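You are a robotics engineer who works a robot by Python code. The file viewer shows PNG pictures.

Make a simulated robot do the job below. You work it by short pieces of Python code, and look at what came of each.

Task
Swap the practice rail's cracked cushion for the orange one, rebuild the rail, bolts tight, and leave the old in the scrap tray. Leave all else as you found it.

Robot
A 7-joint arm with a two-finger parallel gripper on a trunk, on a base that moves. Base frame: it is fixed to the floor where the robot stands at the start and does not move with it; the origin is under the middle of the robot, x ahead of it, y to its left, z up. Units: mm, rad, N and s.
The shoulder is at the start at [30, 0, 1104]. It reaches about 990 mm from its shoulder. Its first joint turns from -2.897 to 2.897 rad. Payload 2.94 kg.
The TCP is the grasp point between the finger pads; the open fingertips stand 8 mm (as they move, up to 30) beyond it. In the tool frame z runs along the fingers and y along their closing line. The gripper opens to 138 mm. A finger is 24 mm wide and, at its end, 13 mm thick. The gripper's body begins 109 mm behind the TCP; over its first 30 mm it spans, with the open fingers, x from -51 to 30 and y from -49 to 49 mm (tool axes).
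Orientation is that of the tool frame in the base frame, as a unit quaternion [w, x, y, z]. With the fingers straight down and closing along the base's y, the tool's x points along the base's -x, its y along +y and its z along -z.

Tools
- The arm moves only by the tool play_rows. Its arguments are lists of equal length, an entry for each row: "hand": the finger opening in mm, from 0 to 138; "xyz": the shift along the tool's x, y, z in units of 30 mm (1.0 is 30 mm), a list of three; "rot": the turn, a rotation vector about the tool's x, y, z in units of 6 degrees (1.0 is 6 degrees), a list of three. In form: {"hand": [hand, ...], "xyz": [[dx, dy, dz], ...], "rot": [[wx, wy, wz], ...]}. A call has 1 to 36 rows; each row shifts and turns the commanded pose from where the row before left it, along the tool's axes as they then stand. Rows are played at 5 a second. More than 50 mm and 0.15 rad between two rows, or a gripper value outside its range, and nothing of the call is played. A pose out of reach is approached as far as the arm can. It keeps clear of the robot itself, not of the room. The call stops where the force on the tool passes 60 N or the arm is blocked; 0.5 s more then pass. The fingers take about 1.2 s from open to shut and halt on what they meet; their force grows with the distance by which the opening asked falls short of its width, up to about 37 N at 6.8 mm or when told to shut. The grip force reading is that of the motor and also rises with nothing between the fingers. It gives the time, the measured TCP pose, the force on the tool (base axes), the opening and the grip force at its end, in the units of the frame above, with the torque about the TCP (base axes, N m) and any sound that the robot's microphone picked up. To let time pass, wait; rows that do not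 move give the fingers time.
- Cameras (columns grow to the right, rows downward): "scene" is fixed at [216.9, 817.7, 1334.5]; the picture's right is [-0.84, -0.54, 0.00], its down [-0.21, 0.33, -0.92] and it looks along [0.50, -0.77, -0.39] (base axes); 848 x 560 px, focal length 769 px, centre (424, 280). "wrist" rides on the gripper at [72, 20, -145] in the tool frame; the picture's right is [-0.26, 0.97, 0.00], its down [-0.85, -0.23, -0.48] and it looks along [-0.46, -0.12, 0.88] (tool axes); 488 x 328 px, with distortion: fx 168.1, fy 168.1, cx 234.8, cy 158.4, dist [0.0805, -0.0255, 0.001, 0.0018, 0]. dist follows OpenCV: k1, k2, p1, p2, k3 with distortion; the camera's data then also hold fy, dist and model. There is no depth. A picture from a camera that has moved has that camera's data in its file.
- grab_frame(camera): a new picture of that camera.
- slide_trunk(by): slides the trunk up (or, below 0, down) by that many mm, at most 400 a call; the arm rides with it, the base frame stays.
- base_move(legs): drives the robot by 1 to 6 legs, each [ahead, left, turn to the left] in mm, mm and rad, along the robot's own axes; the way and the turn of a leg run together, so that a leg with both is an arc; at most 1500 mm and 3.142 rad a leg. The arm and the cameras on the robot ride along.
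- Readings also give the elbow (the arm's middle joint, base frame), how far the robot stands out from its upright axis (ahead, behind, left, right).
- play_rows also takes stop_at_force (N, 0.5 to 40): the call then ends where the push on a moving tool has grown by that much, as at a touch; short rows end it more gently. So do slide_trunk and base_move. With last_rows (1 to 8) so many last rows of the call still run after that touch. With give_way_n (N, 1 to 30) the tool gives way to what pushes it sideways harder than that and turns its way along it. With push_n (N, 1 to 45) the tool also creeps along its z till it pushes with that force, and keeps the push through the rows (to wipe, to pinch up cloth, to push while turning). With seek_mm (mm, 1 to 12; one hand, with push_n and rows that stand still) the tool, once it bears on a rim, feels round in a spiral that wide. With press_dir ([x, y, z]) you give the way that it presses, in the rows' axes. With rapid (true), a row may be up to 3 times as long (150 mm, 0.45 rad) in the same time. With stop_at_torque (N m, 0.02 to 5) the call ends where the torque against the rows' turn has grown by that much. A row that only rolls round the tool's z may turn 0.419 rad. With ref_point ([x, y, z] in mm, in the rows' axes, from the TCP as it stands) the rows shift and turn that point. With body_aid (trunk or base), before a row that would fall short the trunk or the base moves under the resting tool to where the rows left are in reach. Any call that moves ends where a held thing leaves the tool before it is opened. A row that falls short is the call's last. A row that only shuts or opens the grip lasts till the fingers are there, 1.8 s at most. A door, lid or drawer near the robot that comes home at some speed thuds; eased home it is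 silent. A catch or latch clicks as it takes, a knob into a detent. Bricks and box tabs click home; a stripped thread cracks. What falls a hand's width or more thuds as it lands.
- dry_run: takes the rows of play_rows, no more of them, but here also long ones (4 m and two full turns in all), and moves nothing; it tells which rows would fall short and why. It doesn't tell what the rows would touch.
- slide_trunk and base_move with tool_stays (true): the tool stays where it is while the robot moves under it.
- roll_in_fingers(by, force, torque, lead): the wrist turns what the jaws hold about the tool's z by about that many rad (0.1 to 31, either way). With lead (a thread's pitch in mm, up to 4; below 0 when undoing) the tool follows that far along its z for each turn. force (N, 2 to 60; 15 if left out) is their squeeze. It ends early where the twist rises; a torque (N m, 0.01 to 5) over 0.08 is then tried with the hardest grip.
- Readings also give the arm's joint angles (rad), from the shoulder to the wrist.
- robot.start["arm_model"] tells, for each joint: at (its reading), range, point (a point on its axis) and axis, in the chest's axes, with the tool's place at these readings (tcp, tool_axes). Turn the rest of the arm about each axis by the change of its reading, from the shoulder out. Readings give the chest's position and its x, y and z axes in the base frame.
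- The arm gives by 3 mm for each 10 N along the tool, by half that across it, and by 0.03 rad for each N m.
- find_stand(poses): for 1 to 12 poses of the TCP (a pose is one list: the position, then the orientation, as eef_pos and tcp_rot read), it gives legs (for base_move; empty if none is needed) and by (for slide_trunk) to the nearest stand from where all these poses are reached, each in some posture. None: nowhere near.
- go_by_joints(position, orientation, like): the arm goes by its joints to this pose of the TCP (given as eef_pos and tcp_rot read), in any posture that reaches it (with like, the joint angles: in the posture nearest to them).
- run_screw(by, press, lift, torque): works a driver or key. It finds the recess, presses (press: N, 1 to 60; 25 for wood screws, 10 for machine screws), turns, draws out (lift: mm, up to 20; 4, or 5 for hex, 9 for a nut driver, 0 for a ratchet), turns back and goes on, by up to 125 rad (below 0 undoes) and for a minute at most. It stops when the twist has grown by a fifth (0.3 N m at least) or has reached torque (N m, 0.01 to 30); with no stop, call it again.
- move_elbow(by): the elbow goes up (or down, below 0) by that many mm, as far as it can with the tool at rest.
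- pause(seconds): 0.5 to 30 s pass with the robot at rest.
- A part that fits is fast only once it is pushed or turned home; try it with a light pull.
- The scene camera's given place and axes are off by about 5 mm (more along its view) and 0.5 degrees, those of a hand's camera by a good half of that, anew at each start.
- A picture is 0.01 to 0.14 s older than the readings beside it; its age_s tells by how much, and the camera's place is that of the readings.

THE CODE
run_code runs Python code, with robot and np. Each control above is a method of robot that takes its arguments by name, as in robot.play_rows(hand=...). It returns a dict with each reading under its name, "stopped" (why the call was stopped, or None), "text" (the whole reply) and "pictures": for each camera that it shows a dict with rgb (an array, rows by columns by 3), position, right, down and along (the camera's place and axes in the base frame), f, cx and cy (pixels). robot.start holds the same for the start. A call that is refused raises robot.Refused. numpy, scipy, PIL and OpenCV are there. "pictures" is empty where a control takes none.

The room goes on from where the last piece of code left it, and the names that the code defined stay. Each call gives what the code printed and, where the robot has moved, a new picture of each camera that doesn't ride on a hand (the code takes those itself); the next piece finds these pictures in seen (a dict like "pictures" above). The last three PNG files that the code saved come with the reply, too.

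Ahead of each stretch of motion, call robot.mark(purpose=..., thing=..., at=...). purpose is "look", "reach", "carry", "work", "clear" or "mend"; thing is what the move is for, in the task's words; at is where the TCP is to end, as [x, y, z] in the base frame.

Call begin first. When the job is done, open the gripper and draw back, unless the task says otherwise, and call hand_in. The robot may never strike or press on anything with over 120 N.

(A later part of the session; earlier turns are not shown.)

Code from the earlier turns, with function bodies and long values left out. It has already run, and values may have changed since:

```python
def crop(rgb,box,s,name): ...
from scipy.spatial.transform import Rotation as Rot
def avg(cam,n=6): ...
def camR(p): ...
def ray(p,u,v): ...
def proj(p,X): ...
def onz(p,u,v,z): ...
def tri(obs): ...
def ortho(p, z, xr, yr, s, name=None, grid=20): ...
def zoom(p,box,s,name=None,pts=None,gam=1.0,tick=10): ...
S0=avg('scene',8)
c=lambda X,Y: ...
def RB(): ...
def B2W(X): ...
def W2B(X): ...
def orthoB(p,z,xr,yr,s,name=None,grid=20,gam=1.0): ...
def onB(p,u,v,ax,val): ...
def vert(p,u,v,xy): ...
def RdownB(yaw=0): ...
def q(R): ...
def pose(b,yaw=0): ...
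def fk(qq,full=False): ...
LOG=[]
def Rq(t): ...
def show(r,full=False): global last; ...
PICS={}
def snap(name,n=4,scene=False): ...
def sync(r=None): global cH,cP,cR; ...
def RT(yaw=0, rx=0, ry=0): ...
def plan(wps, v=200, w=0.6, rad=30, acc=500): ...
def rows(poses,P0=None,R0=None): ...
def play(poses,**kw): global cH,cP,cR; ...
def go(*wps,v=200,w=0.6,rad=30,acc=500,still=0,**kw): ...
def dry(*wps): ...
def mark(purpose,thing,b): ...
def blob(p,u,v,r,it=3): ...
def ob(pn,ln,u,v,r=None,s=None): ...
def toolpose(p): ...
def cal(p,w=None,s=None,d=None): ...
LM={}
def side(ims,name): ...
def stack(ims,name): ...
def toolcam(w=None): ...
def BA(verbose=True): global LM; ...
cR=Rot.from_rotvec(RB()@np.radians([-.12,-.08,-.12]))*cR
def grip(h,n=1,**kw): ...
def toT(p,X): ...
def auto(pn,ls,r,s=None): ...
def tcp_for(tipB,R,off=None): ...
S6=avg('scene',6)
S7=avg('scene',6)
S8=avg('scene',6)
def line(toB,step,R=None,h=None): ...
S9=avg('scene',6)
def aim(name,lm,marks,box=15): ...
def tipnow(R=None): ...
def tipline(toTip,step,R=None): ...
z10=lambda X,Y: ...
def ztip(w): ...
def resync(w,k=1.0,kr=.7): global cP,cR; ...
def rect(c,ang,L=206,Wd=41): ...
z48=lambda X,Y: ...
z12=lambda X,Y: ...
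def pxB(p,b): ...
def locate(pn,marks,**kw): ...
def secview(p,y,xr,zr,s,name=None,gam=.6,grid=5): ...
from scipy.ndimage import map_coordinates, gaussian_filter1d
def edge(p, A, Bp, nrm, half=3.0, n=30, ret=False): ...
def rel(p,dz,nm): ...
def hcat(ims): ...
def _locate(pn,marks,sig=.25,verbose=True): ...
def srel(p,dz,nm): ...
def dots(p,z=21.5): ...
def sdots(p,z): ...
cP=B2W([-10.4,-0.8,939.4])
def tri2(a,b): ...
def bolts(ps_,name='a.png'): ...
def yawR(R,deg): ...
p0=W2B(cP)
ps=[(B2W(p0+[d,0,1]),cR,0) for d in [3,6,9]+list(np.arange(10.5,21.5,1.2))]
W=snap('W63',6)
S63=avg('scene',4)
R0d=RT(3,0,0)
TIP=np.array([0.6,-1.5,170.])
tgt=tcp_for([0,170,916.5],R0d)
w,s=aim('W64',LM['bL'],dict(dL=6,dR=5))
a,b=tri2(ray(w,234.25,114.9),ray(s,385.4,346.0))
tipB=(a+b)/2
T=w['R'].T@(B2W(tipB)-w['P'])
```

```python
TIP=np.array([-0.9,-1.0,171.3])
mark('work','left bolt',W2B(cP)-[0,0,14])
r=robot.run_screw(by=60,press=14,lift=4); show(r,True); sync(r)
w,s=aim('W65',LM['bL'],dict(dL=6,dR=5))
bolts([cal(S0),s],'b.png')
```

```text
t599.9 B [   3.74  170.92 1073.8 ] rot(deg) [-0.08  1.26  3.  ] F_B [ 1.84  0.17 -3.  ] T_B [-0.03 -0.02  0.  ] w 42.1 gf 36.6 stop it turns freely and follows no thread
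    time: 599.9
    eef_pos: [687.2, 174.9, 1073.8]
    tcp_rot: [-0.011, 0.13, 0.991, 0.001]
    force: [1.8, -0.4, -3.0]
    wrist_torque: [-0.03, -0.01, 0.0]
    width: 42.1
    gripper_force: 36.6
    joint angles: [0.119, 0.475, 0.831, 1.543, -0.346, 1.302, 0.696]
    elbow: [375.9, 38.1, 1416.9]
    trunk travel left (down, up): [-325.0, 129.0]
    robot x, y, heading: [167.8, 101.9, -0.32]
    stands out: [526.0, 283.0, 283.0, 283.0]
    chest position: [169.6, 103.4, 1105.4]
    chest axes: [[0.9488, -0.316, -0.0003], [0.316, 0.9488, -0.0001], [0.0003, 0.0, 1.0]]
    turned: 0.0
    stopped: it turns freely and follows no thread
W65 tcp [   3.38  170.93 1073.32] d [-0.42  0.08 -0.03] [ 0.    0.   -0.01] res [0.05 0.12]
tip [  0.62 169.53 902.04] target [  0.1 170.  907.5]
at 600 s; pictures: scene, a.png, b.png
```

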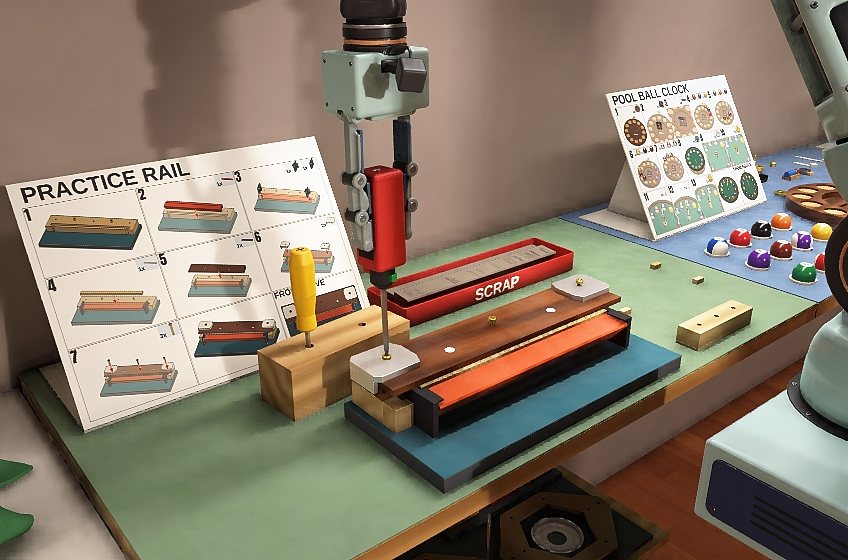

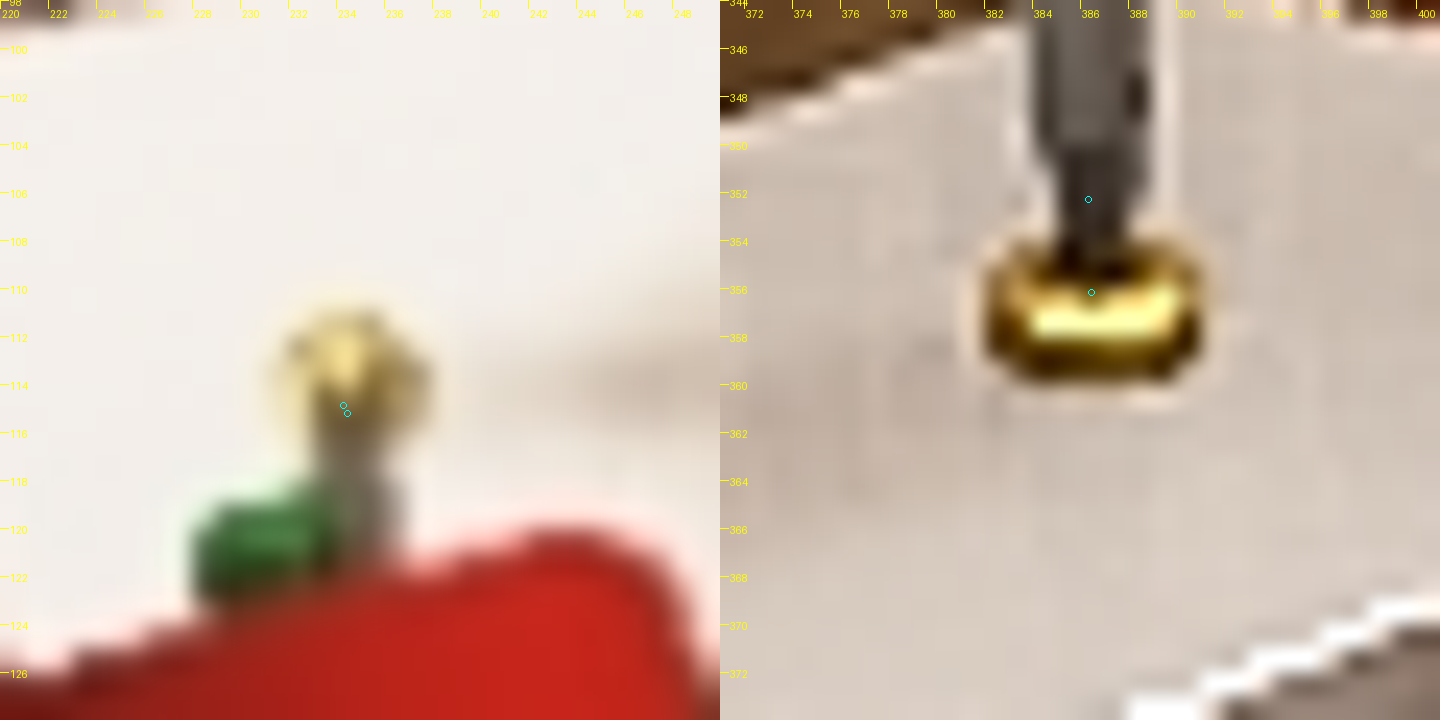

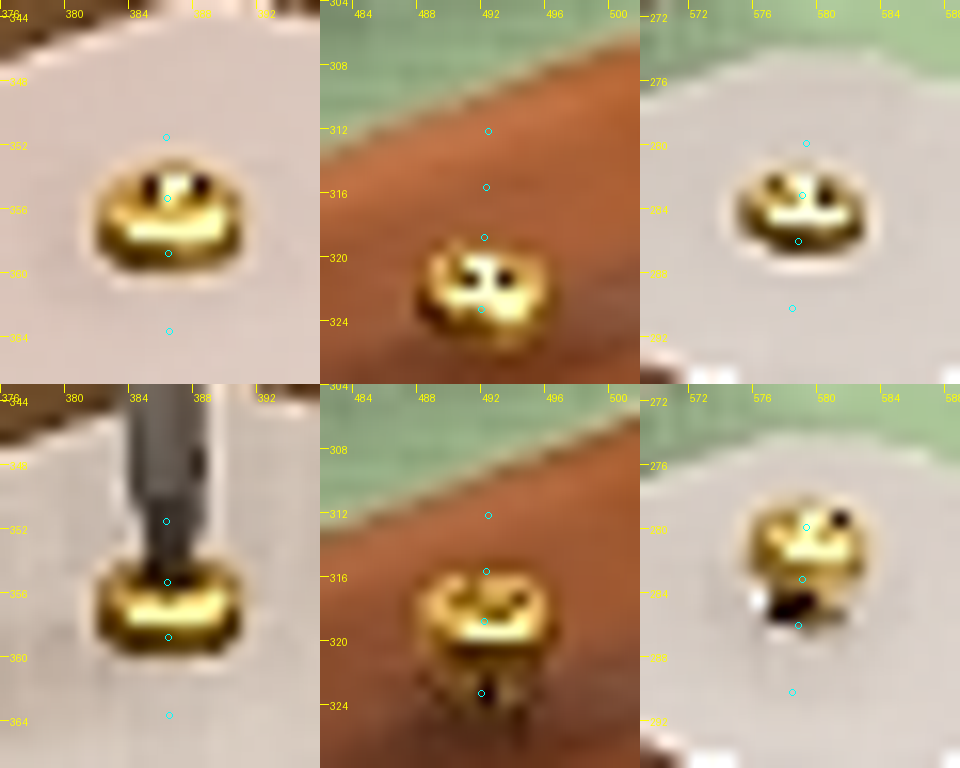

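```python
G=dict(globals())
for k,v in G.items():
    if isinstance(v,dict) and 'stopped' in v: print(k,v.get('time'),v.get('stopped'),v.get('turned'))
    if isinstance(v,list) and v and isinstance(v[0],dict) and 'stopped' in v[0]: print('list',k,len(v))
print({k:v for k,v in r.items() if k not in ('text','pictures')})
print([k for k in G if not k.startswith('_')])
```

```text
r 599.9 it turns freely and follows no thread 0.0
d None None None
last 599.9 it turns freely and follows no thread 0.0
{'stopped': 'it turns freely and follows no thread', 'time': 599.9, 'eef_pos': [687.2, 174.9, 1073.8], 'tcp_rot': [-0.011, 0.13, 0.991, 0.001], 'force': [1.8, -0.4, -3.0], 'wrist_torque': [-0.03, -0.01, 0.0], 'width': 42.1, 'gripper_force': 36.6, 'joint angles': [0.119, 0.475, 0.831, 1.543, -0.346, 1.302, 0.696], 'elbow': [375.9, 38.1, 1416.9], 'trunk travel left (down, up)': [-325.0, 129.0], 'robot x, y, heading': [167.8, 101.9, -0.32], 'stands out': [526.0, 283.0, 283.0, 283.0], 'chest position': [169.6, 103.4, 1105.4], 'chest axes': [[0.9488, -0.316, -0.0003], [0.316, 0.9488, -0.0001], [0.0003, 0.0, 1.0]], 'turned': 0.0}
['robot', 'np', 'seen', 'Image', 'cv2', 'json', 'k', 'v', 'sc', 'crop', 'w', 'wp', 'Rot', 'ImageDraw', 'avg', 'camR', 'ray', 'proj', 'onz', 'tri', 'ortho', 'zoom', 'S0', 'W0', 'b', 'c', 'n', 'o', 'YAW', 'OB', 'RB', 'B2W', 'W2B', 'orthoB', 'onB', 'vert', 'ZT', 'c0', 'zs', 'uv', 'he', 'zt', 'hy', 'RdownB', 'q', 'pose', 'ps', 'r', 'am', 'fk', 'qq', 'j4', 'P', 'R', 'pts', 'a5', 'ex', 'ey', 'd', 'LOG', 'Rq', 'show', 'th', 'D', 'al', 'last', 'PICS', 'snap', 'W1', 'sync', 'cP', 'cR', 'cH', 'RT', 'plan', 'rows', 'play', 'go', 'dry', 'mark', 'W2', 'W3', 'S1', 'p', 'least_squares', 'blob', 'OBS', 'ob', 'M0', 'C0', 'CAL', 'toolpose', 'cal', 'LM', 'BA', 's1', 'w3', 'ec',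 'ew', 'nm', 'a', 'b_', 'X', 'e', 'side', 'stack', 'FING', 'SF', 'EXTRA', 'toolcam', 's0', 'top', 'grasp_W', 'holeW', 'G', 'HOLE', 'W4', 'grip', 'Pg', 'Fg', 'W5', 'S5', 'l', 'w5', 's5', 'toT', 'r_', 'auto', 'TIP', 'tcp_for', 't', 'W6', 'S6', 'locate', 'w6', 'tipW', 'S7', 'W7', 's7', 'z', 'S8', 's8', 'u', 'line', 'S9', 's9', 'aim', 's', 'S10', 'S11', 'W9', 'w9', 'S12', 'tipnow', 'tipline', 'S13', 'Sa', 'Sb', 'Sc', 'z10', 'yE', 'xy', 'c_', 'c2', 'c3', 'zf', 'ims', 'ztip', 'DRV', 'W13', 'resync', 'S14', 'W14', 'RAILW', 'RAIL_TCP', 'RAIL_R', 'RAIL_CMD', 'S15', 'rect', 'xr', 'yr', 'sc_', 'im', 'cs', 'bs', 'f', 'x', 'y', 'PARK', 'PY', 'S16', 'S17', 'W15', 'PARK_CMD', 'PARK_TCP', 's16', 'z48', 'W16', 'S18', 'XS', 'W17', 'S19', 'W18', 'STRIP_TCP', 'STRIP_R', 'S20', 'S21', 'W19', 's21', 'z12', 'w19', 'c1', 'W20', 'S22', 'STRIP_PARK', 'W21', 'S23', 'pxB', 'w_old', 'bb', 'sp', 'W22', 'FL_TCP', 'FL_R', 'FL_CMD', 'S24', 'W23', 'W24', 'FL_PARK', 'W25', 'S25', 'W26', 'FR_TCP', 'FR_R', 'W27', 'W28', 'FR_PARK', 'W29', 'S29', 's29', 'secview', 'W30', 'CU_TCP', 'CU_R', 'S30', 'S31', 'W31', 'W32', 'S32', 'S33', 'W33', 'S34', 'W34', 'OR_TCP', 'W35', 'S35', 'map_coordinates', 'gaussian_filter1d', 'edge', 'w35', 'w30', 'w29', 'w31', 'dz', 'en', 'W36', 'S36', 'w36', 'rel', 'rr', 'W37', 'w37', 'W38', 'S38', 'w38', 'hcat', 'S39', 'W39', 'w39', 'mk', 'W40', 'W41', 'OFF', 'T', 'W42', 'S42', 'ks', 'W43', 'S43', 'mkL', 'w21', 's_', 'W44', 'W45', 'W46', 'S46', 'W47', 'S47', 'W48', 'S48', 'Y', 'sg', 'W49', 'G_', 'W50', 'S50', 'srel', 'W51', 'S51', 'W52', 'S52', 'S53', 'W53', 'w15', 'W54', 'dots', 'W55', 'S55', 'inspect', 'fn', 'S56', 's14', 's15', 'sdots', 'W', 'w14', 'S57', 'rowsI', 'tri2', 'S6c', 'p0', 'S58', 'bolts', 'R0', 'yawR', 'S59', 'Rr', 'S60', 'uvw', 'uvs', 'S61', 'S62', 'S63', 'R0d', 'tgt',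 'tipB']
at 600 s; pictures: none, as the robot has not moved
```

```python
print(type(LOG),len(LOG)); print(LOG[:3] if isinstance(LOG,list) else LOG)
for nm in ('S0','S6','S7','S8','S9','S10','S11','S12','S13'):
    print(nm, type(G[nm]), G[nm].get('time') if isinstance(G[nm],dict) else None)
S65=avg('scene',10); s=cal(S65)
ims=[zoom(cal(p),(376,342,397,366),16,tick=4) for p in (S0,S7,S8,S9,S65)]
hcat(ims).save('a.png')
for k in ('W6','W7','W8','W9','W10','W11','W64','W65'):
    c=cal(PICS[k]); print(k,W2B(c['P']),np.degrees((RdownB(0).inv()*Rot.from_matrix(c['R'])).as_rotvec()))
```

```text
<class 'list'> 0
[]
S0 <class 'dict'> None
S6 <class 'dict'> None
S7 <class 'dict'> None
S8 <class 'dict'> None
S9 <class 'dict'> None
S10 <class 'dict'> None
S11 <class 'dict'> None
S12 <class 'dict'> None
S13 <class 'dict'> None
W6 [   1.23  171.27 1082.71] [-0.19  0.29 -0.33]
W7 [  -0.18  170.   1071.99] [-0.71  0.15 -0.6 ]
W8 [   1.14  170.86 1080.81] [-0.   -0.01 -0.02]
W9 [  -4.18  168.68 1078.1 ] [ -0.62  -1.3  -65.96]
W10 [   0.39    0.9  1071.11] [-0.02 -0.12 -0.04]
W11 [   1.14 -168.48 1080.35] [ 0.08  0.21 -0.06]
W64 [   0.37  170.47 1086.46] [ 0.   -0.1  -3.19]
W65 [   3.38  170.93 1073.32] [ 0.12  1.25 -2.96]
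at 600 s; pictures: a.png
```

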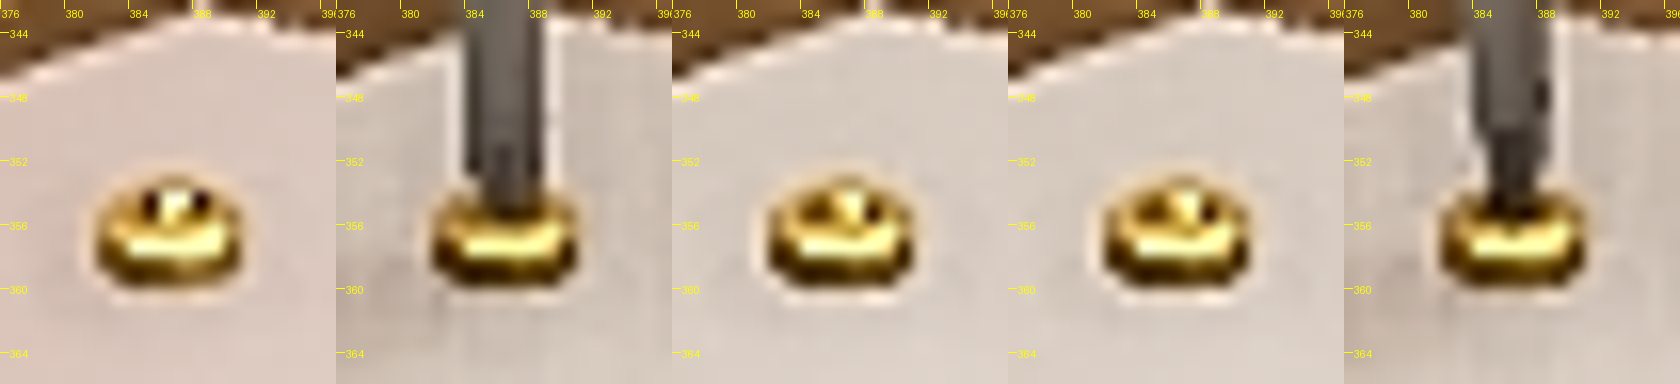

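```python
resync(w)
tgt=tcp_for([0,0,907.5],R0d); print(tgt)
mark('carry','electric driver to the middle bolt',tgt)
up=W2B(cP+cR.apply([0,0,-18]))
r=go((up,cR,0),(tcp_for([0,150,928],R0d),R0d,0),(tcp_for([0,12,925],R0d),R0d,0),(tgt,R0d,0),v=180,rad=15)
LM['bM']=B2W([0,0,900.5])
w,s=aim('W66',LM['bM'],dict(dL=6,dR=5.5))
bolts([cal(S0),s],'b.png')
```

```text
[  -0.95    0.95 1078.8 ]
t601.9 B [   0.24    1.29 1080.1 ] rot(deg) [0.21 0.15 3.  ] F_B [ 0.   0.  -3.8] T_B [0.01 0.   0.01] w 42.1 gf 36.2 stop None
    joints allow a turn about the tool's z of: [2.793, -4.014]
    cmd-meas [-1.2  -0.34 -1.3 ] [-0.2  -0.15 -0.  ]
W66 tcp [   0.37    1.22 1079.01] d [ 0.19 -0.08 -0.28] [-0. -0. -0.] res [0.12 0.12]
tip [  0.83   0.43 907.71] target [  0.    0.  900.5]
at 602 s; pictures: scene, a.png, b.png
```

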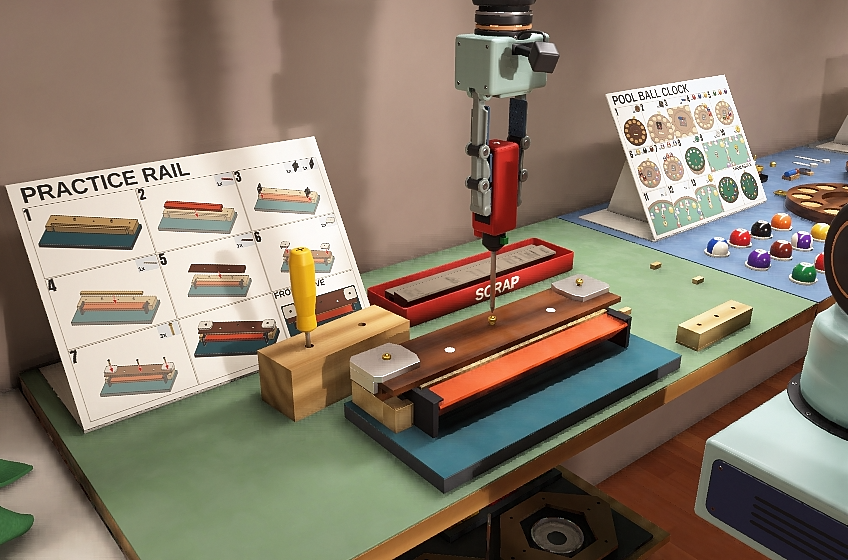

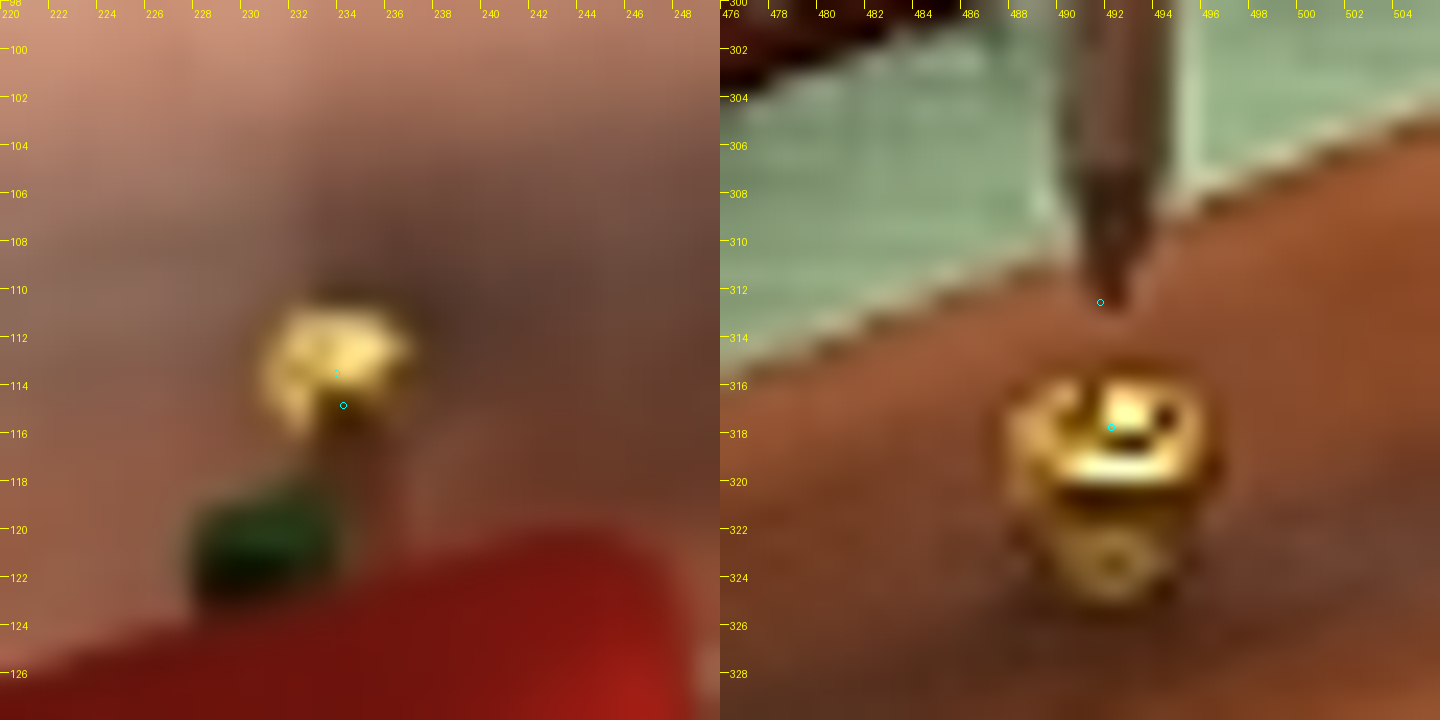

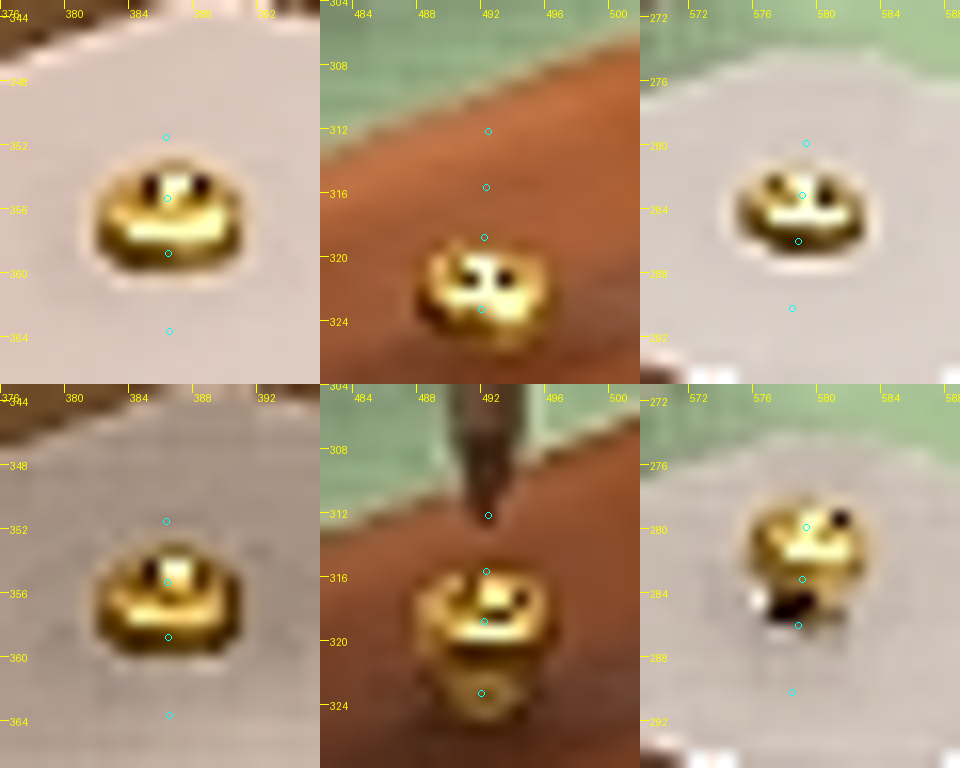

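```python
mark('work','middle bolt',W2B(cP)-[0,0,13])
r=robot.run_screw(by=60,press=20,lift=4); show(r); print(r.get('turned')); sync(r); RM=r
w,s=aim('W67',LM['bM'],dict(dL=6,dR=5.5))
bolts([cal(S0),s],'b.png')
```

```text
t633.7 B [   0.52    0.12 1063.6 ] rot(deg) [0.21 0.15 3.13] F_B [ 0.44  0.25 -3.2 ] T_B [-0.04 -0.    0.03] w 42.1 gf 36.4 stop it turns freely and follows no thread
    turned: 0.0
    stopped: it turns freely and follows no thread
0.0
W67 tcp [   1.12   -0.83 1063.63] d [ 0.48 -0.44 -0.16] [-0. -0. -0.] res [0.11 0.05]
tip [  1.45  -1.41 892.33] target [  0.    0.  900.5]
at 634 s; pictures: scene, a.png, b.png
```

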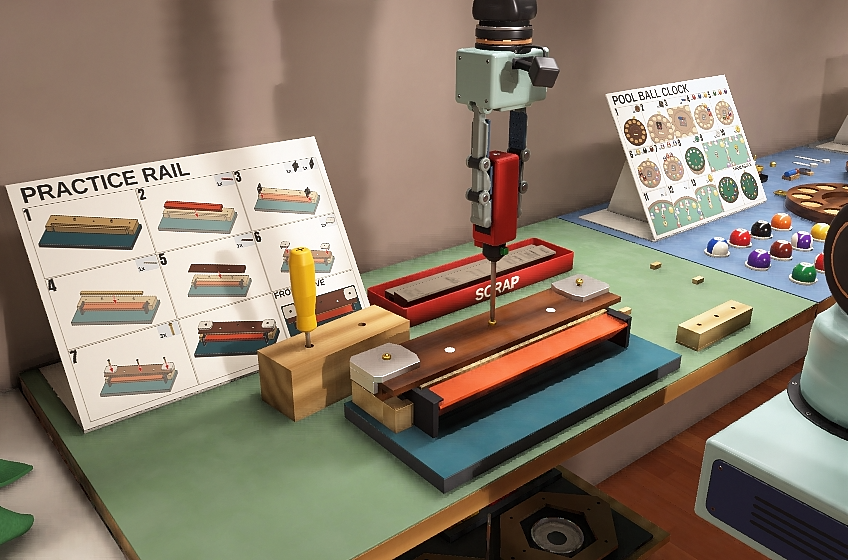

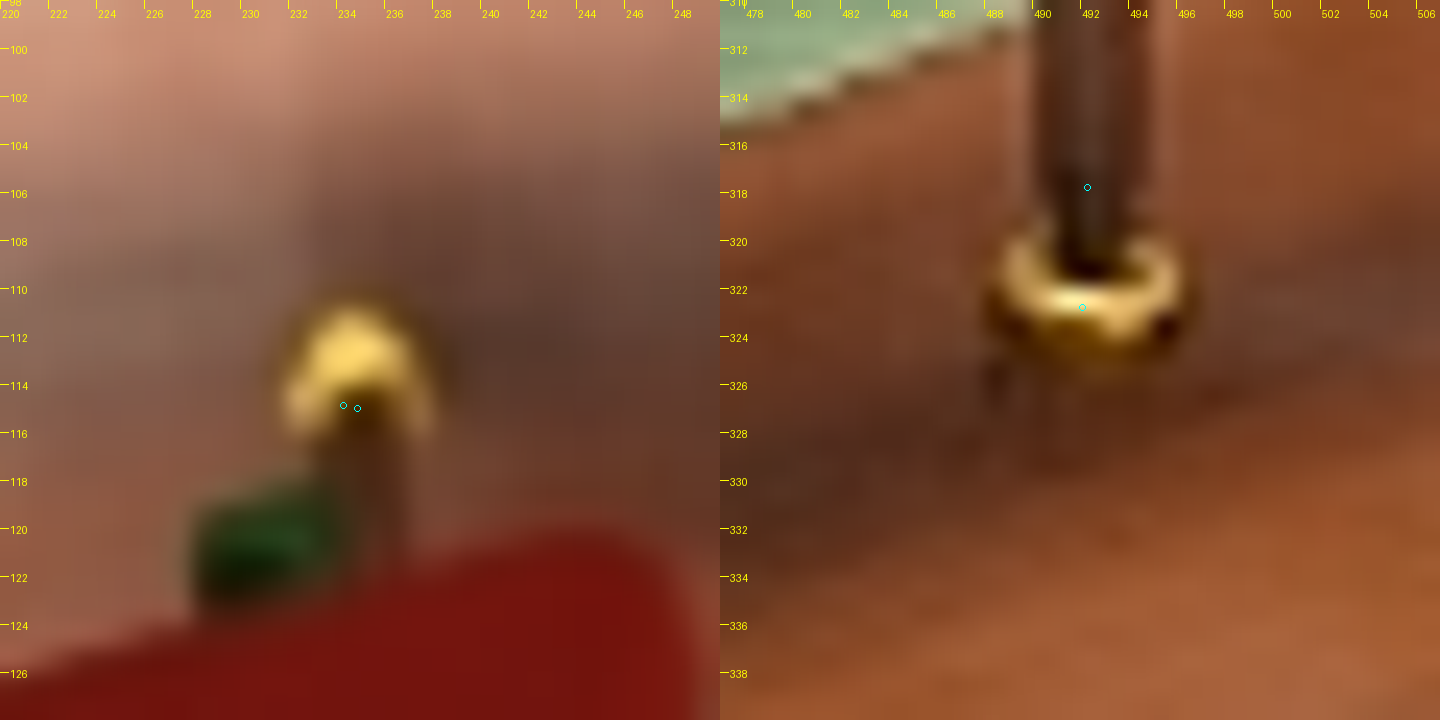

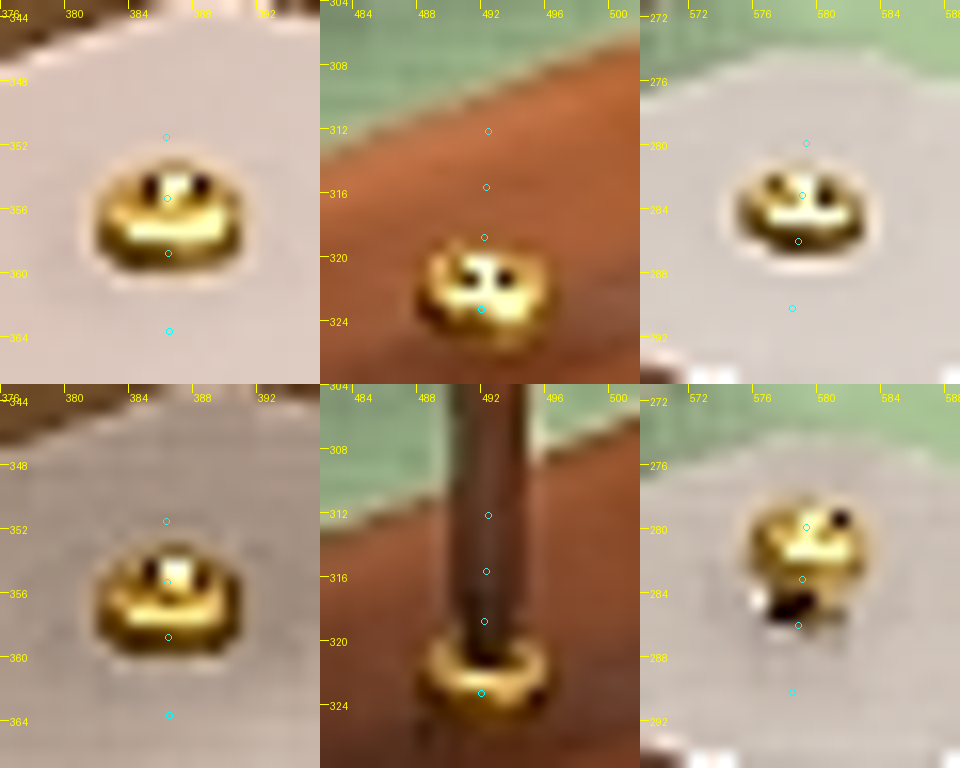

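```python
mark('work','middle bolt',W2B(cP)-[0,0,3])
r=play([(cP,cR,0)]*8,push_n=16)
print(r['text'])
```

```text
t635.6 B [   2.16    0.23 1062.4 ] rot(deg) [0.   0.   3.25] F_B [-0.29 -0.72 14.9 ] T_B [-0.16  0.14  0.06] w 42.1 gf 37.0 stop None
    mean force: [-0.53, -0.16, 11.58]
    joints allow a turn about the tool's z of: [2.793, -4.014]
time: 635.6
eef_pos: [633.1, 13.0, 1062.4]
tcp_rot: [0.0, 0.128, 0.992, 0.0]
force: [-0.5, -0.6, 14.9]
mean force: [-0.53, -0.16, 11.58]
wrist_torque: [-0.11, 0.18, 0.06]
width: 42.1
gripper_force: 37.0
joint angles: [0.515, 0.286, 0.777, 1.78, -0.218, 1.164, 0.264]
elbow: [296.3, 16.0, 1443.9]
joints allow a turn about the tool's z of: [2.793, -4.014]
trunk travel left (down, up): [-325.0, 129.0]
robot x, y, heading: [167.9, 101.9, -0.32]
stands out: [520.0, 283.0, 283.0, 283.0]
chest position: [167.5, 103.9, 1105.0]
chest axes: [[0.9488, -0.3159, 0.0012], [0.3159, 0.9488, 0.0002], [-0.0012, 0.0002, 1.0]]
at 636 s; pictures: scene
```

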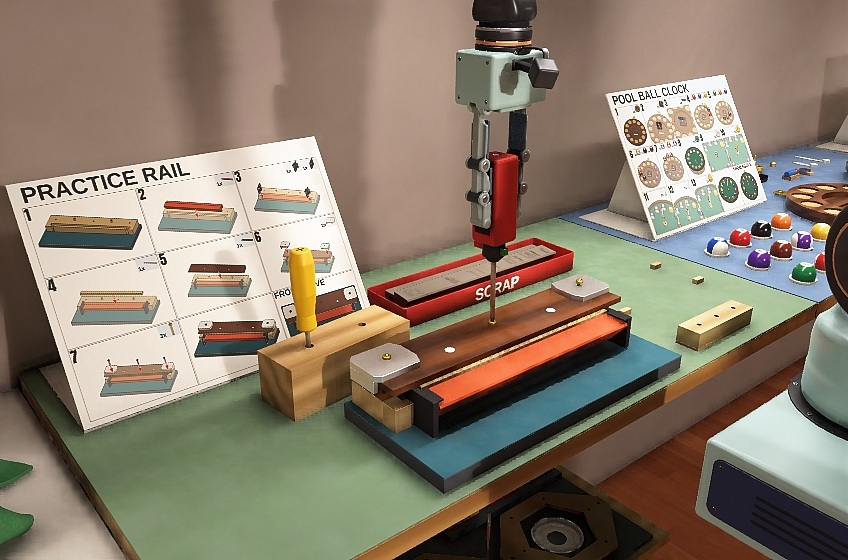

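```python
ims=[]
for i in range(5):
    r=robot.pause(seconds=0.5); show(r)
    p=robot.grab_frame(camera='scene'); 
    pp=avg('scene',3)
    ims.append(zoom(pp,(482,304,502,330),14,tick=4))
hcat(ims).save('a.png')
```

```text
t638.3 B [   2.26   -0.05 1062.  ] rot(deg) [-0.08 -0.24  3.25] F_B [ 0.3  -1.58 12.2 ] T_B [-0.2   0.03  0.03] w 42.1 gf 36.6 stop None
    mean force: [0.13, -0.65, 13.9]
t640.5 B [   1.71   -0.97 1063.3 ] rot(deg) [ 0.05 -0.34  3.25] F_B [-0.83 -1.   14.7 ] T_B [-0.12 -0.03  0.03] w 42.1 gf 36.4 stop None
    mean force: [0.52, -0.78, 13.9]
t642.6 B [   1.75   -0.74 1063.  ] rot(deg) [-0.19 -0.26  3.25] F_B [ 1.7  -1.34 14.  ] T_B [-0.07 -0.07  0.05] w 42.1 gf 36.2 stop None
    mean force: [0.66, -1.35, 13.87]
t644.7 B [   1.78   -0.84 1062.8 ] rot(deg) [-0.08 -0.24  3.25] F_B [ 2.47  0.49 10.  ] T_B [-0.25 -0.28  0.04] w 42.1 gf 36.7 stop None
    mean force: [0.63, -1.34, 13.81]
t646.7 B [   2.01    0.71 1062.6 ] rot(deg) [-0.17 -0.38  3.25] F_B [ 1.96  0.43 14.9 ] T_B [-0.17  0.17  0.02] w 42.1 gf 36.2 stop None
    mean force: [0.92, -0.96, 13.15]
at 648 s; pictures: scene, a.png
```

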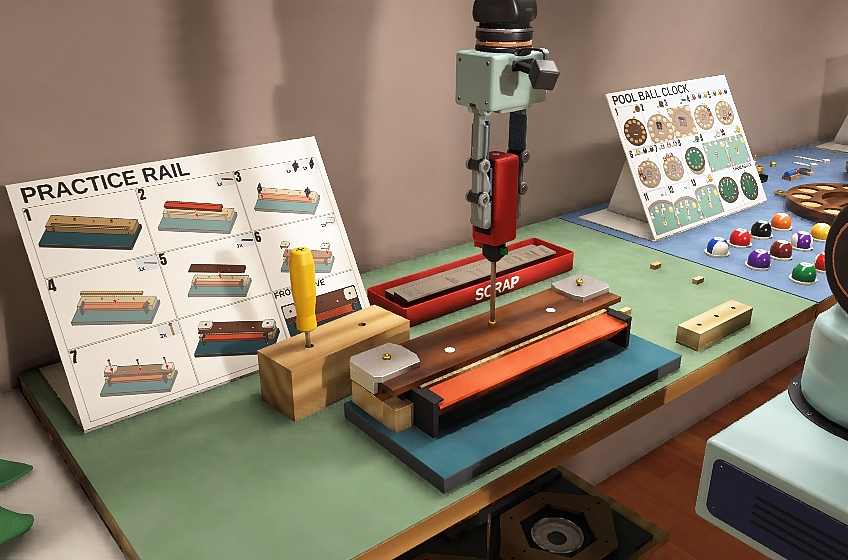

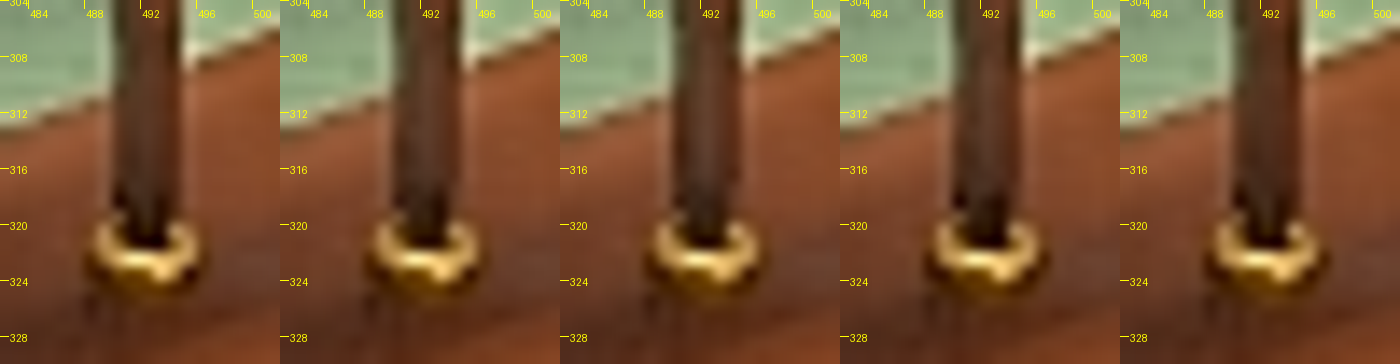

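```python
fs=[];fw=[]
def one(cam):
    p=robot.grab_frame(camera=cam)
    return p['pictures'][cam] if 'pictures' in p else p
for i in range(8):
    fs.append(one('scene'))
for i in range(4):
    fw.append(one('wrist'))
r=robot.pause(seconds=0.5); show(r)
r=play([(cP+cR.apply([0,0,-d]),cR,0) for d in (3,6,10,13)])
stack([hcat([zoom(p,(484,311,500,328),18,tick=0) for p in fs[k:k+4]]) for k in (0,4)]+[hcat([zoom(p,(226,106,242,123),18,tick=0) for p in fw])],'a.png')
S68=avg('scene',8); s=cal(S68); bolts([cal(S0),s],'b.png')
```

```text
t654.6 B [   1.5   -0.3 1061.8] rot(deg) [-0.29 -0.39  3.25] F_B [ 0.21 -1.3  13.7 ] T_B [-0.18 -0.13  0.11] w 42.1 gf 36.2 stop None
    mean force: [0.7, -1.42, 11.93]
t655.9 B [   1.18   -0.3  1068.9 ] rot(deg) [0.08 0.24 3.13] F_B [ 0.04  0.54 -2.4 ] T_B [ 0.   -0.01 -0.01] w 42.1 gf 36.6 stop None
    joints allow a turn about the tool's z of: [2.793, -4.014]
    cmd-meas [0.98 0.53 6.5 ] [-0.07 -0.25  0.11]
at 656 s; pictures: scene, a.png, b.png
```

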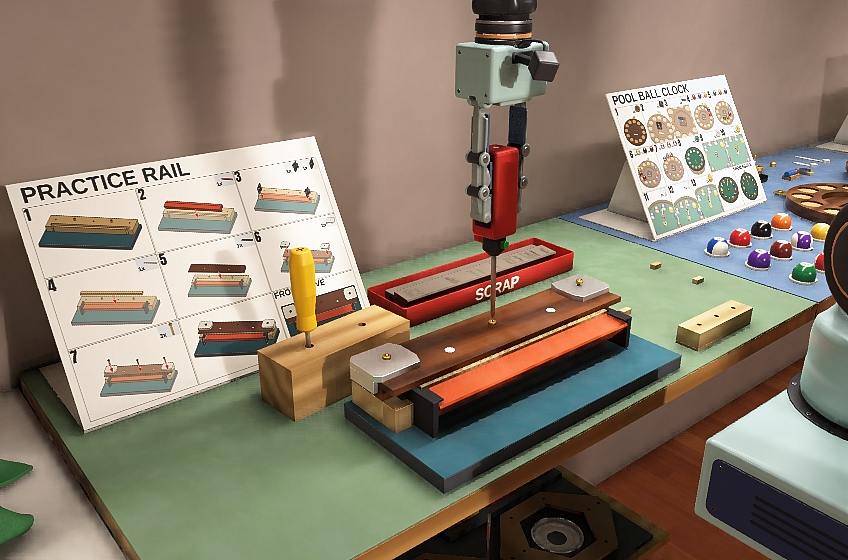

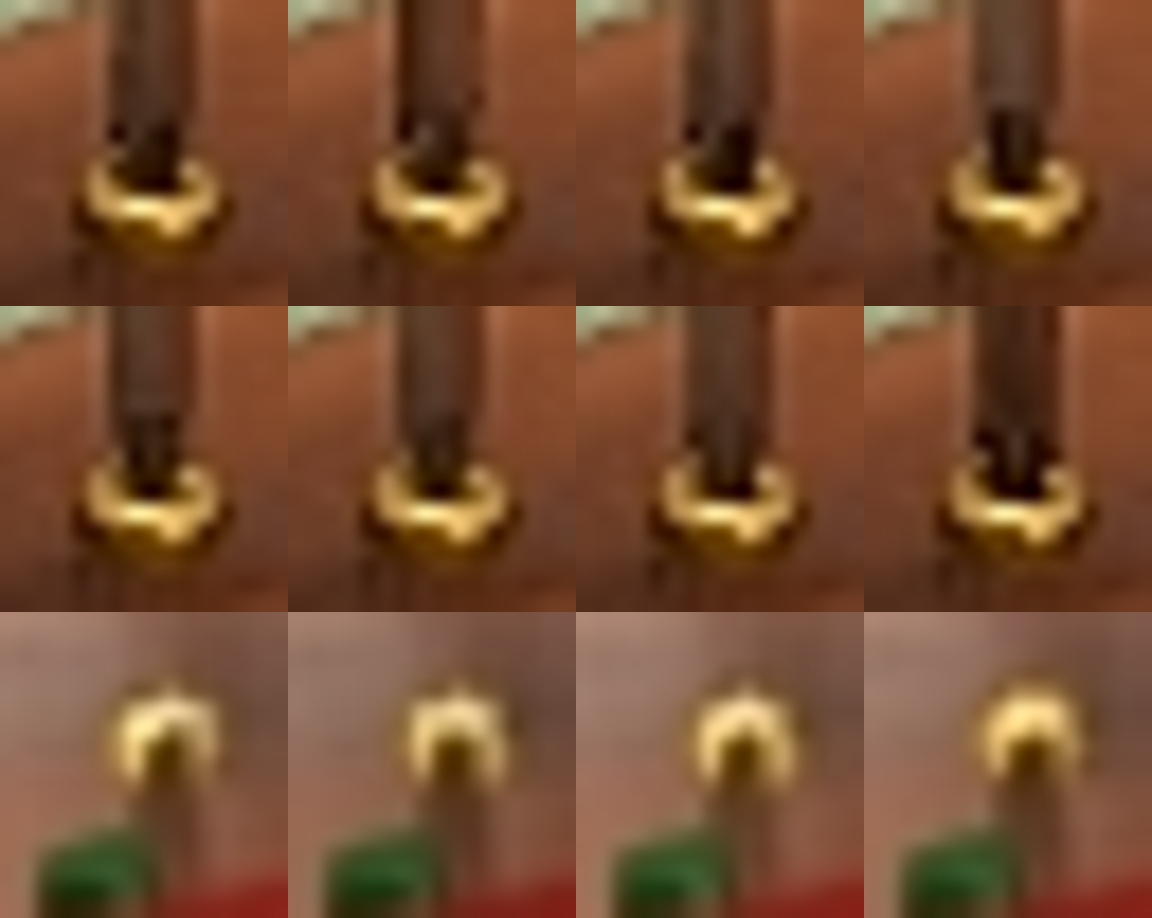

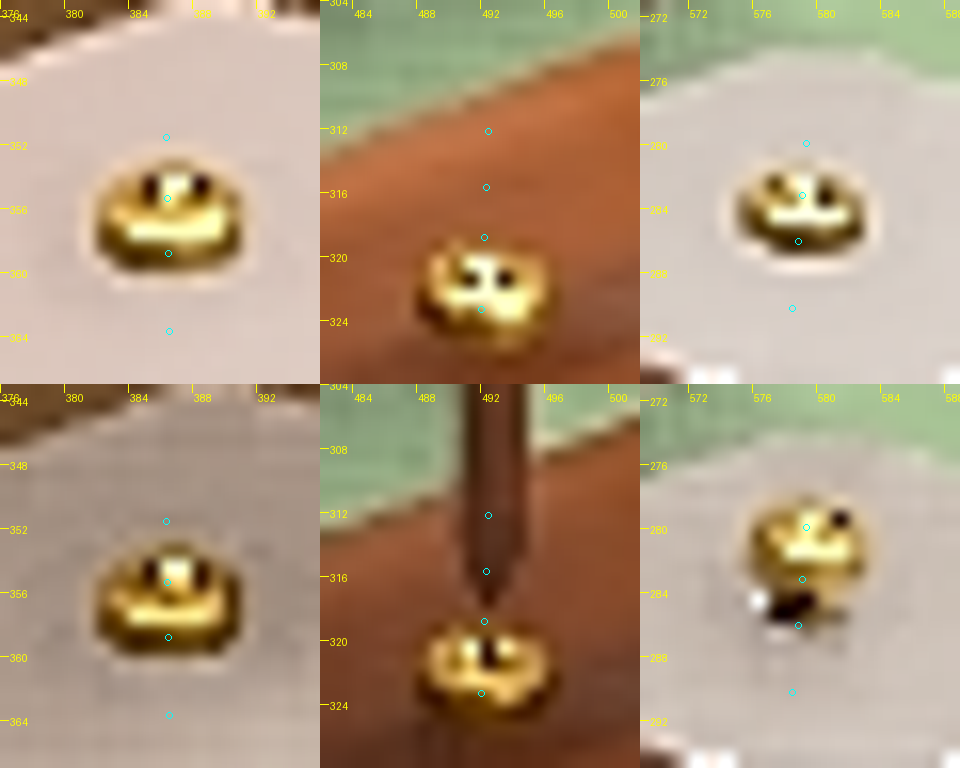

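```python
W=snap('W68',6); w=locate('W68',dict(dL=6,dR=5.5)); resync(w)
a,b=tri2(ray(w,234.4,114.8),ray(s,492.3,318.4)); print(a,b); print('TIP',w['R'].T@(B2W((a+b)/2)-w['P']))
print('top cross',blob(w,236.3,193.7,9))
ims=[zoom(cal(p),(378,348,395,363),20,tick=0) for p in (S0,S6,S8,S66 if 'S66' in globals() else S68)]
hcat(ims).save('b.png')
TIP=np.array([-0.6,-0.8,169.6])
tgt=tcp_for([0,-170,915],R0d); print(tgt)
mark('carry','electric driver to the right bolt',tgt)
r=go((tcp_for([0,-5,926],R0d),R0d,0),(tcp_for([0,-160,932],R0d),R0d,0),(tgt,R0d,0),v=180,rad=15)
LM['bR']=B2W([0.1,-170,907.5])
w,s=aim('W69',LM['bR'],dict(h1=3.5,h2=3.5,h3=3.5))
```

```text
W68 tcp [   1.43   -0.1  1068.69] d [-0.17  0.48  0.32] [ 0.01  0.   -0.  ] res [0.19 0.11]
[  1.06  -0.5  899.17] [  0.77  -0.76 899.11]
TIP [ -0.23  -0.8  169.55]
top cross (np.float64(235.02), np.float64(198.99))
[  -0.64 -169.23 1084.6 ]
t657.9 B [  -1.01 -168.77 1084.8 ] rot(deg) [0.21 0.15 3.25] F_B [-0.39 -1.07 -3.8 ] T_B [-0.03  0.01  0.02] w 42.1 gf 36.7 stop None
    joints allow a turn about the tool's z of: [3.316, -3.665]
    cmd-meas [ 0.36 -0.46 -0.2 ] [-0.2  -0.15 -0.25]
W69 tcp [   0.12 -168.98 1083.74] d [ 0.55  0.29 -0.29] [ 0.   -0.01  0.  ] res [0.1  0.06 0.08]
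tip [   0.29 -169.47  914.14] target [   0.1 -170.   907.5]
at 658 s; pictures: scene, b.png, a.png
```

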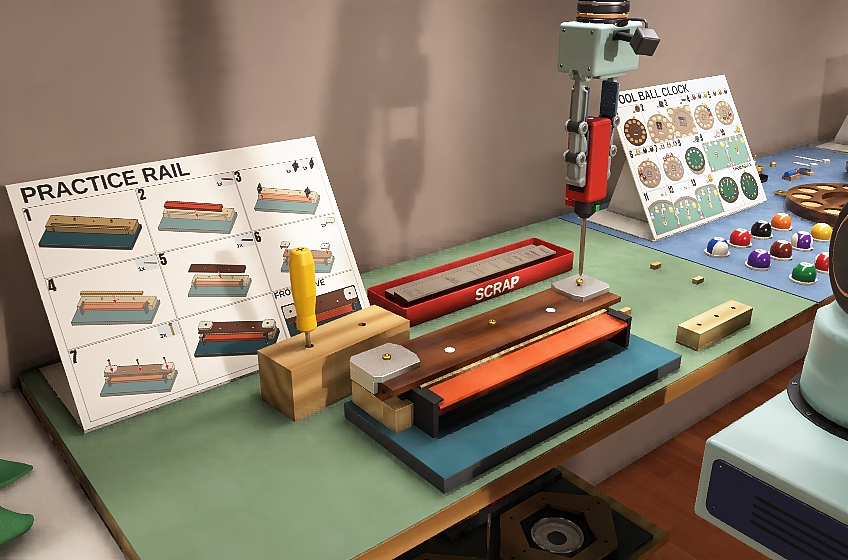

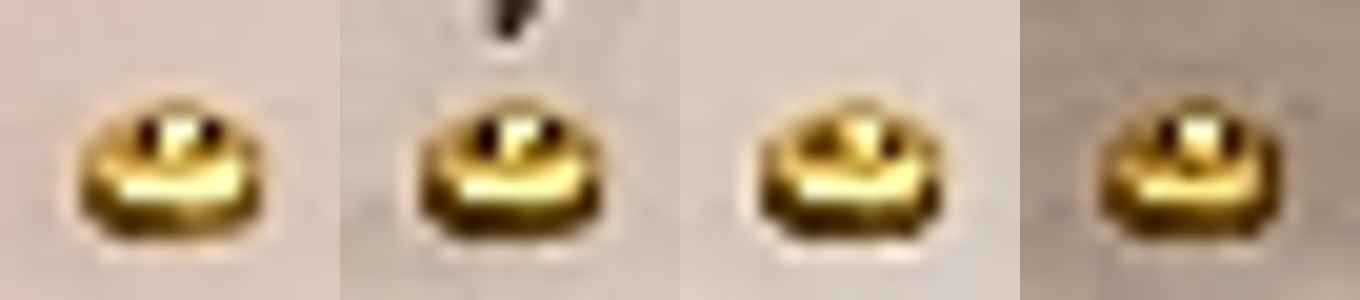

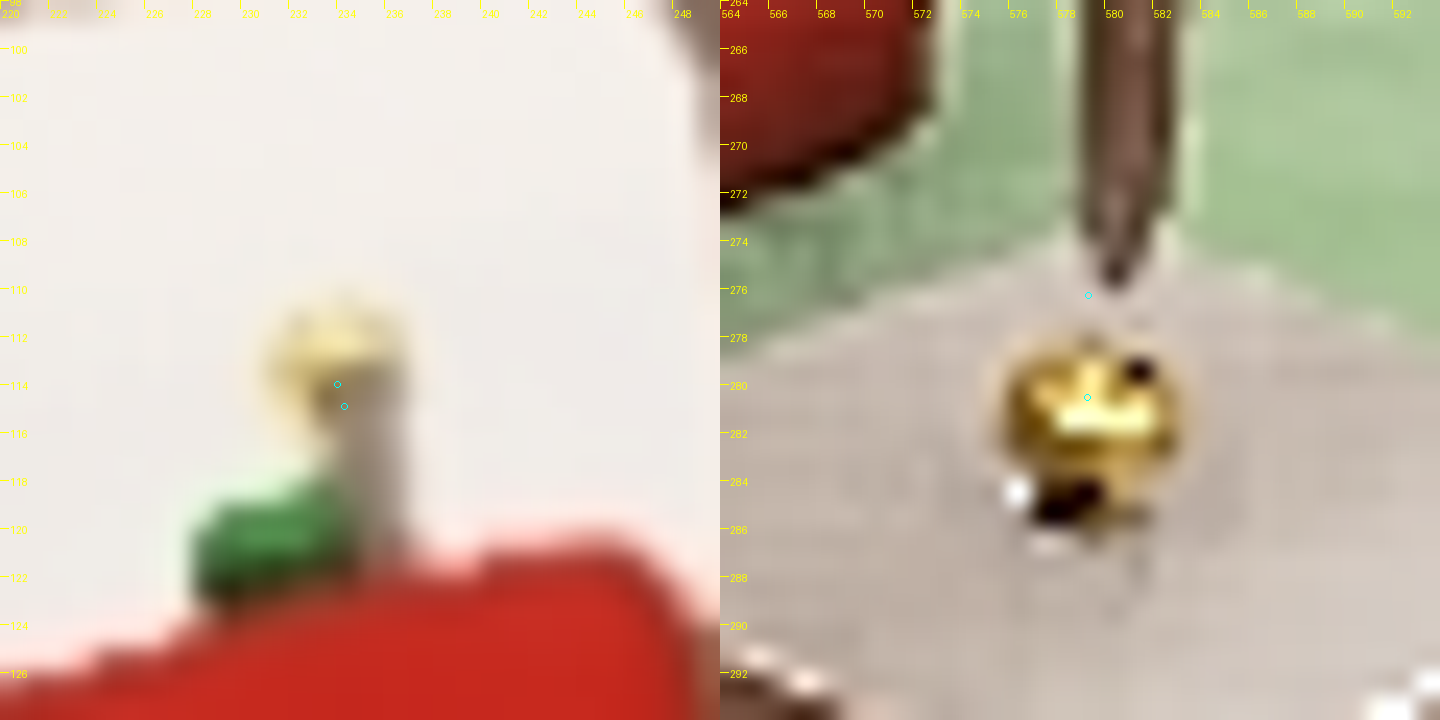

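```python
a,b=tri2(ray(w,234.8,114.3),ray(s,580.4,276.1)); print(a,b); T=w['R'].T@(B2W((a+b)/2)-w['P']); print('TIP',T)
def toolpt(p,u,v,z):
    o,r_=ray(p,u,v); o=p['R'].T@(o-p['P']); r_=p['R'].T@r_; return o+r_*(z-o[2])/r_[2]
top=toolpt(w,*blob(w,235,199,9),T[2]-220.6); print('top',top)
w64=cal(PICS['W64']); print('before',toolpt(w64,*blob(w64,236,194,9),171.4-220.6))
ax=(T-top)/np.linalg.norm(T-top); print('axis tool',np.degrees(ax[:2]),'axis B',np.degrees((w['R']@ax)@RB())[:2])
print('bolt',tri2(ray(w,233.9,113.6),ray(s,579.4,280.8)))
```

```text
[  -0.96 -168.39  915.45] [  -1.89 -169.03  915.27]
TIP [  1.07   0.05 168.39]
top [ -5.93  -1.21 -52.21]
before [ -3.92   0.35 -49.2 ]
axis tool [1.82 0.33] axis B [-1.99  0.32]
bolt (array([  -0.68, -170.18,  907.21]), array([  -0.21, -169.85,  907.3 ]))
at 658 s; pictures: none, as the robot has not moved
```

```python
def shank(s,tipB,z0=25,z1=68):
    img=s['rgb'].astype(float); out=[]
    for dz in np.arange(z0,z1,1.5):
        u,v=proj(s,B2W(tipB+[0,0,dz]))[0]; us=np.arange(u-6,u+6,.1)
        pr=np.stack([map_coordinates(img[...,c],[np.full(len(us),v-.5),us-.5],order=1) for c in range(3)],1)
        bg=np.linspace(pr[:8].mean(0),pr[-8:].mean(0),len(us)); d=np.linalg.norm(pr-bg,axis=1); wt=np.clip(d/d.max()-.3,0,.3)
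        uc=(wt*us).sum()/wt.sum(); dist=(B2W(tipB)-s['position'])@s['along']
        out.append((dz,(uc-u)*dist/s['f']))
    out=np.array(out); return out,np.polyfit(out[:,0],out[:,1],1)
o,f=shank(s,(a+b)/2,10,72); print(np.round(o[::4].T,2)); print('lean deg toward picture right',np.degrees(f[0]),f[1], 'right in B',s['right']@RB())
```

```text
[[10.   16.   22.   28.   34.   40.   46.   52.   58.   64.   70.  ]
 [ 0.57  0.14  0.25 -0.08 -0.18 -0.22 -0.36 -0.57 -0.65 -0.6  -0.96]]
lean deg toward picture right -1.1420092529024373 0.518388006592403 right in B [-0.63 -0.78  0.  ]
at 658 s; pictures: none, as the robot has not moved
```

```python
resync(w); TIP=np.array([0.9,-0.1,168.6])
Rup=Rot.from_rotvec(RB()@np.radians([-0.2,-1.6,0]))*cR
r=play(tipline([-0.1,-170,914.5],0.7,Rup))
w,s=aim('W70',LM['bR'],dict(h1=3.5,h2=3.5,h3=3.5))
```

```text
t658.8 B [  -3.32 -169.1  1083.7 ] rot(deg) [ 0.02 -1.62  3.25] F_B [-0.12  0.38 -2.7 ] T_B [ 0.01 -0.02 -0.02] w 42.1 gf 36.5 stop None
    joints allow a turn about the tool's z of: [3.316, -3.665]
    cmd-meas [-0.27 -0.36 -0.63] [-0.2   0.13 -0.13]
W70 tcp [  -3.52 -169.25 1084.14] d [-0.09  0.57 -0.28] [ 0.01 -0.   -0.  ] res [0.04 0.14 0.07]
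tip [   0.2  -169.2   915.58] target [   0.1 -170.   907.5]
at 659 s; pictures: scene, a.png
```

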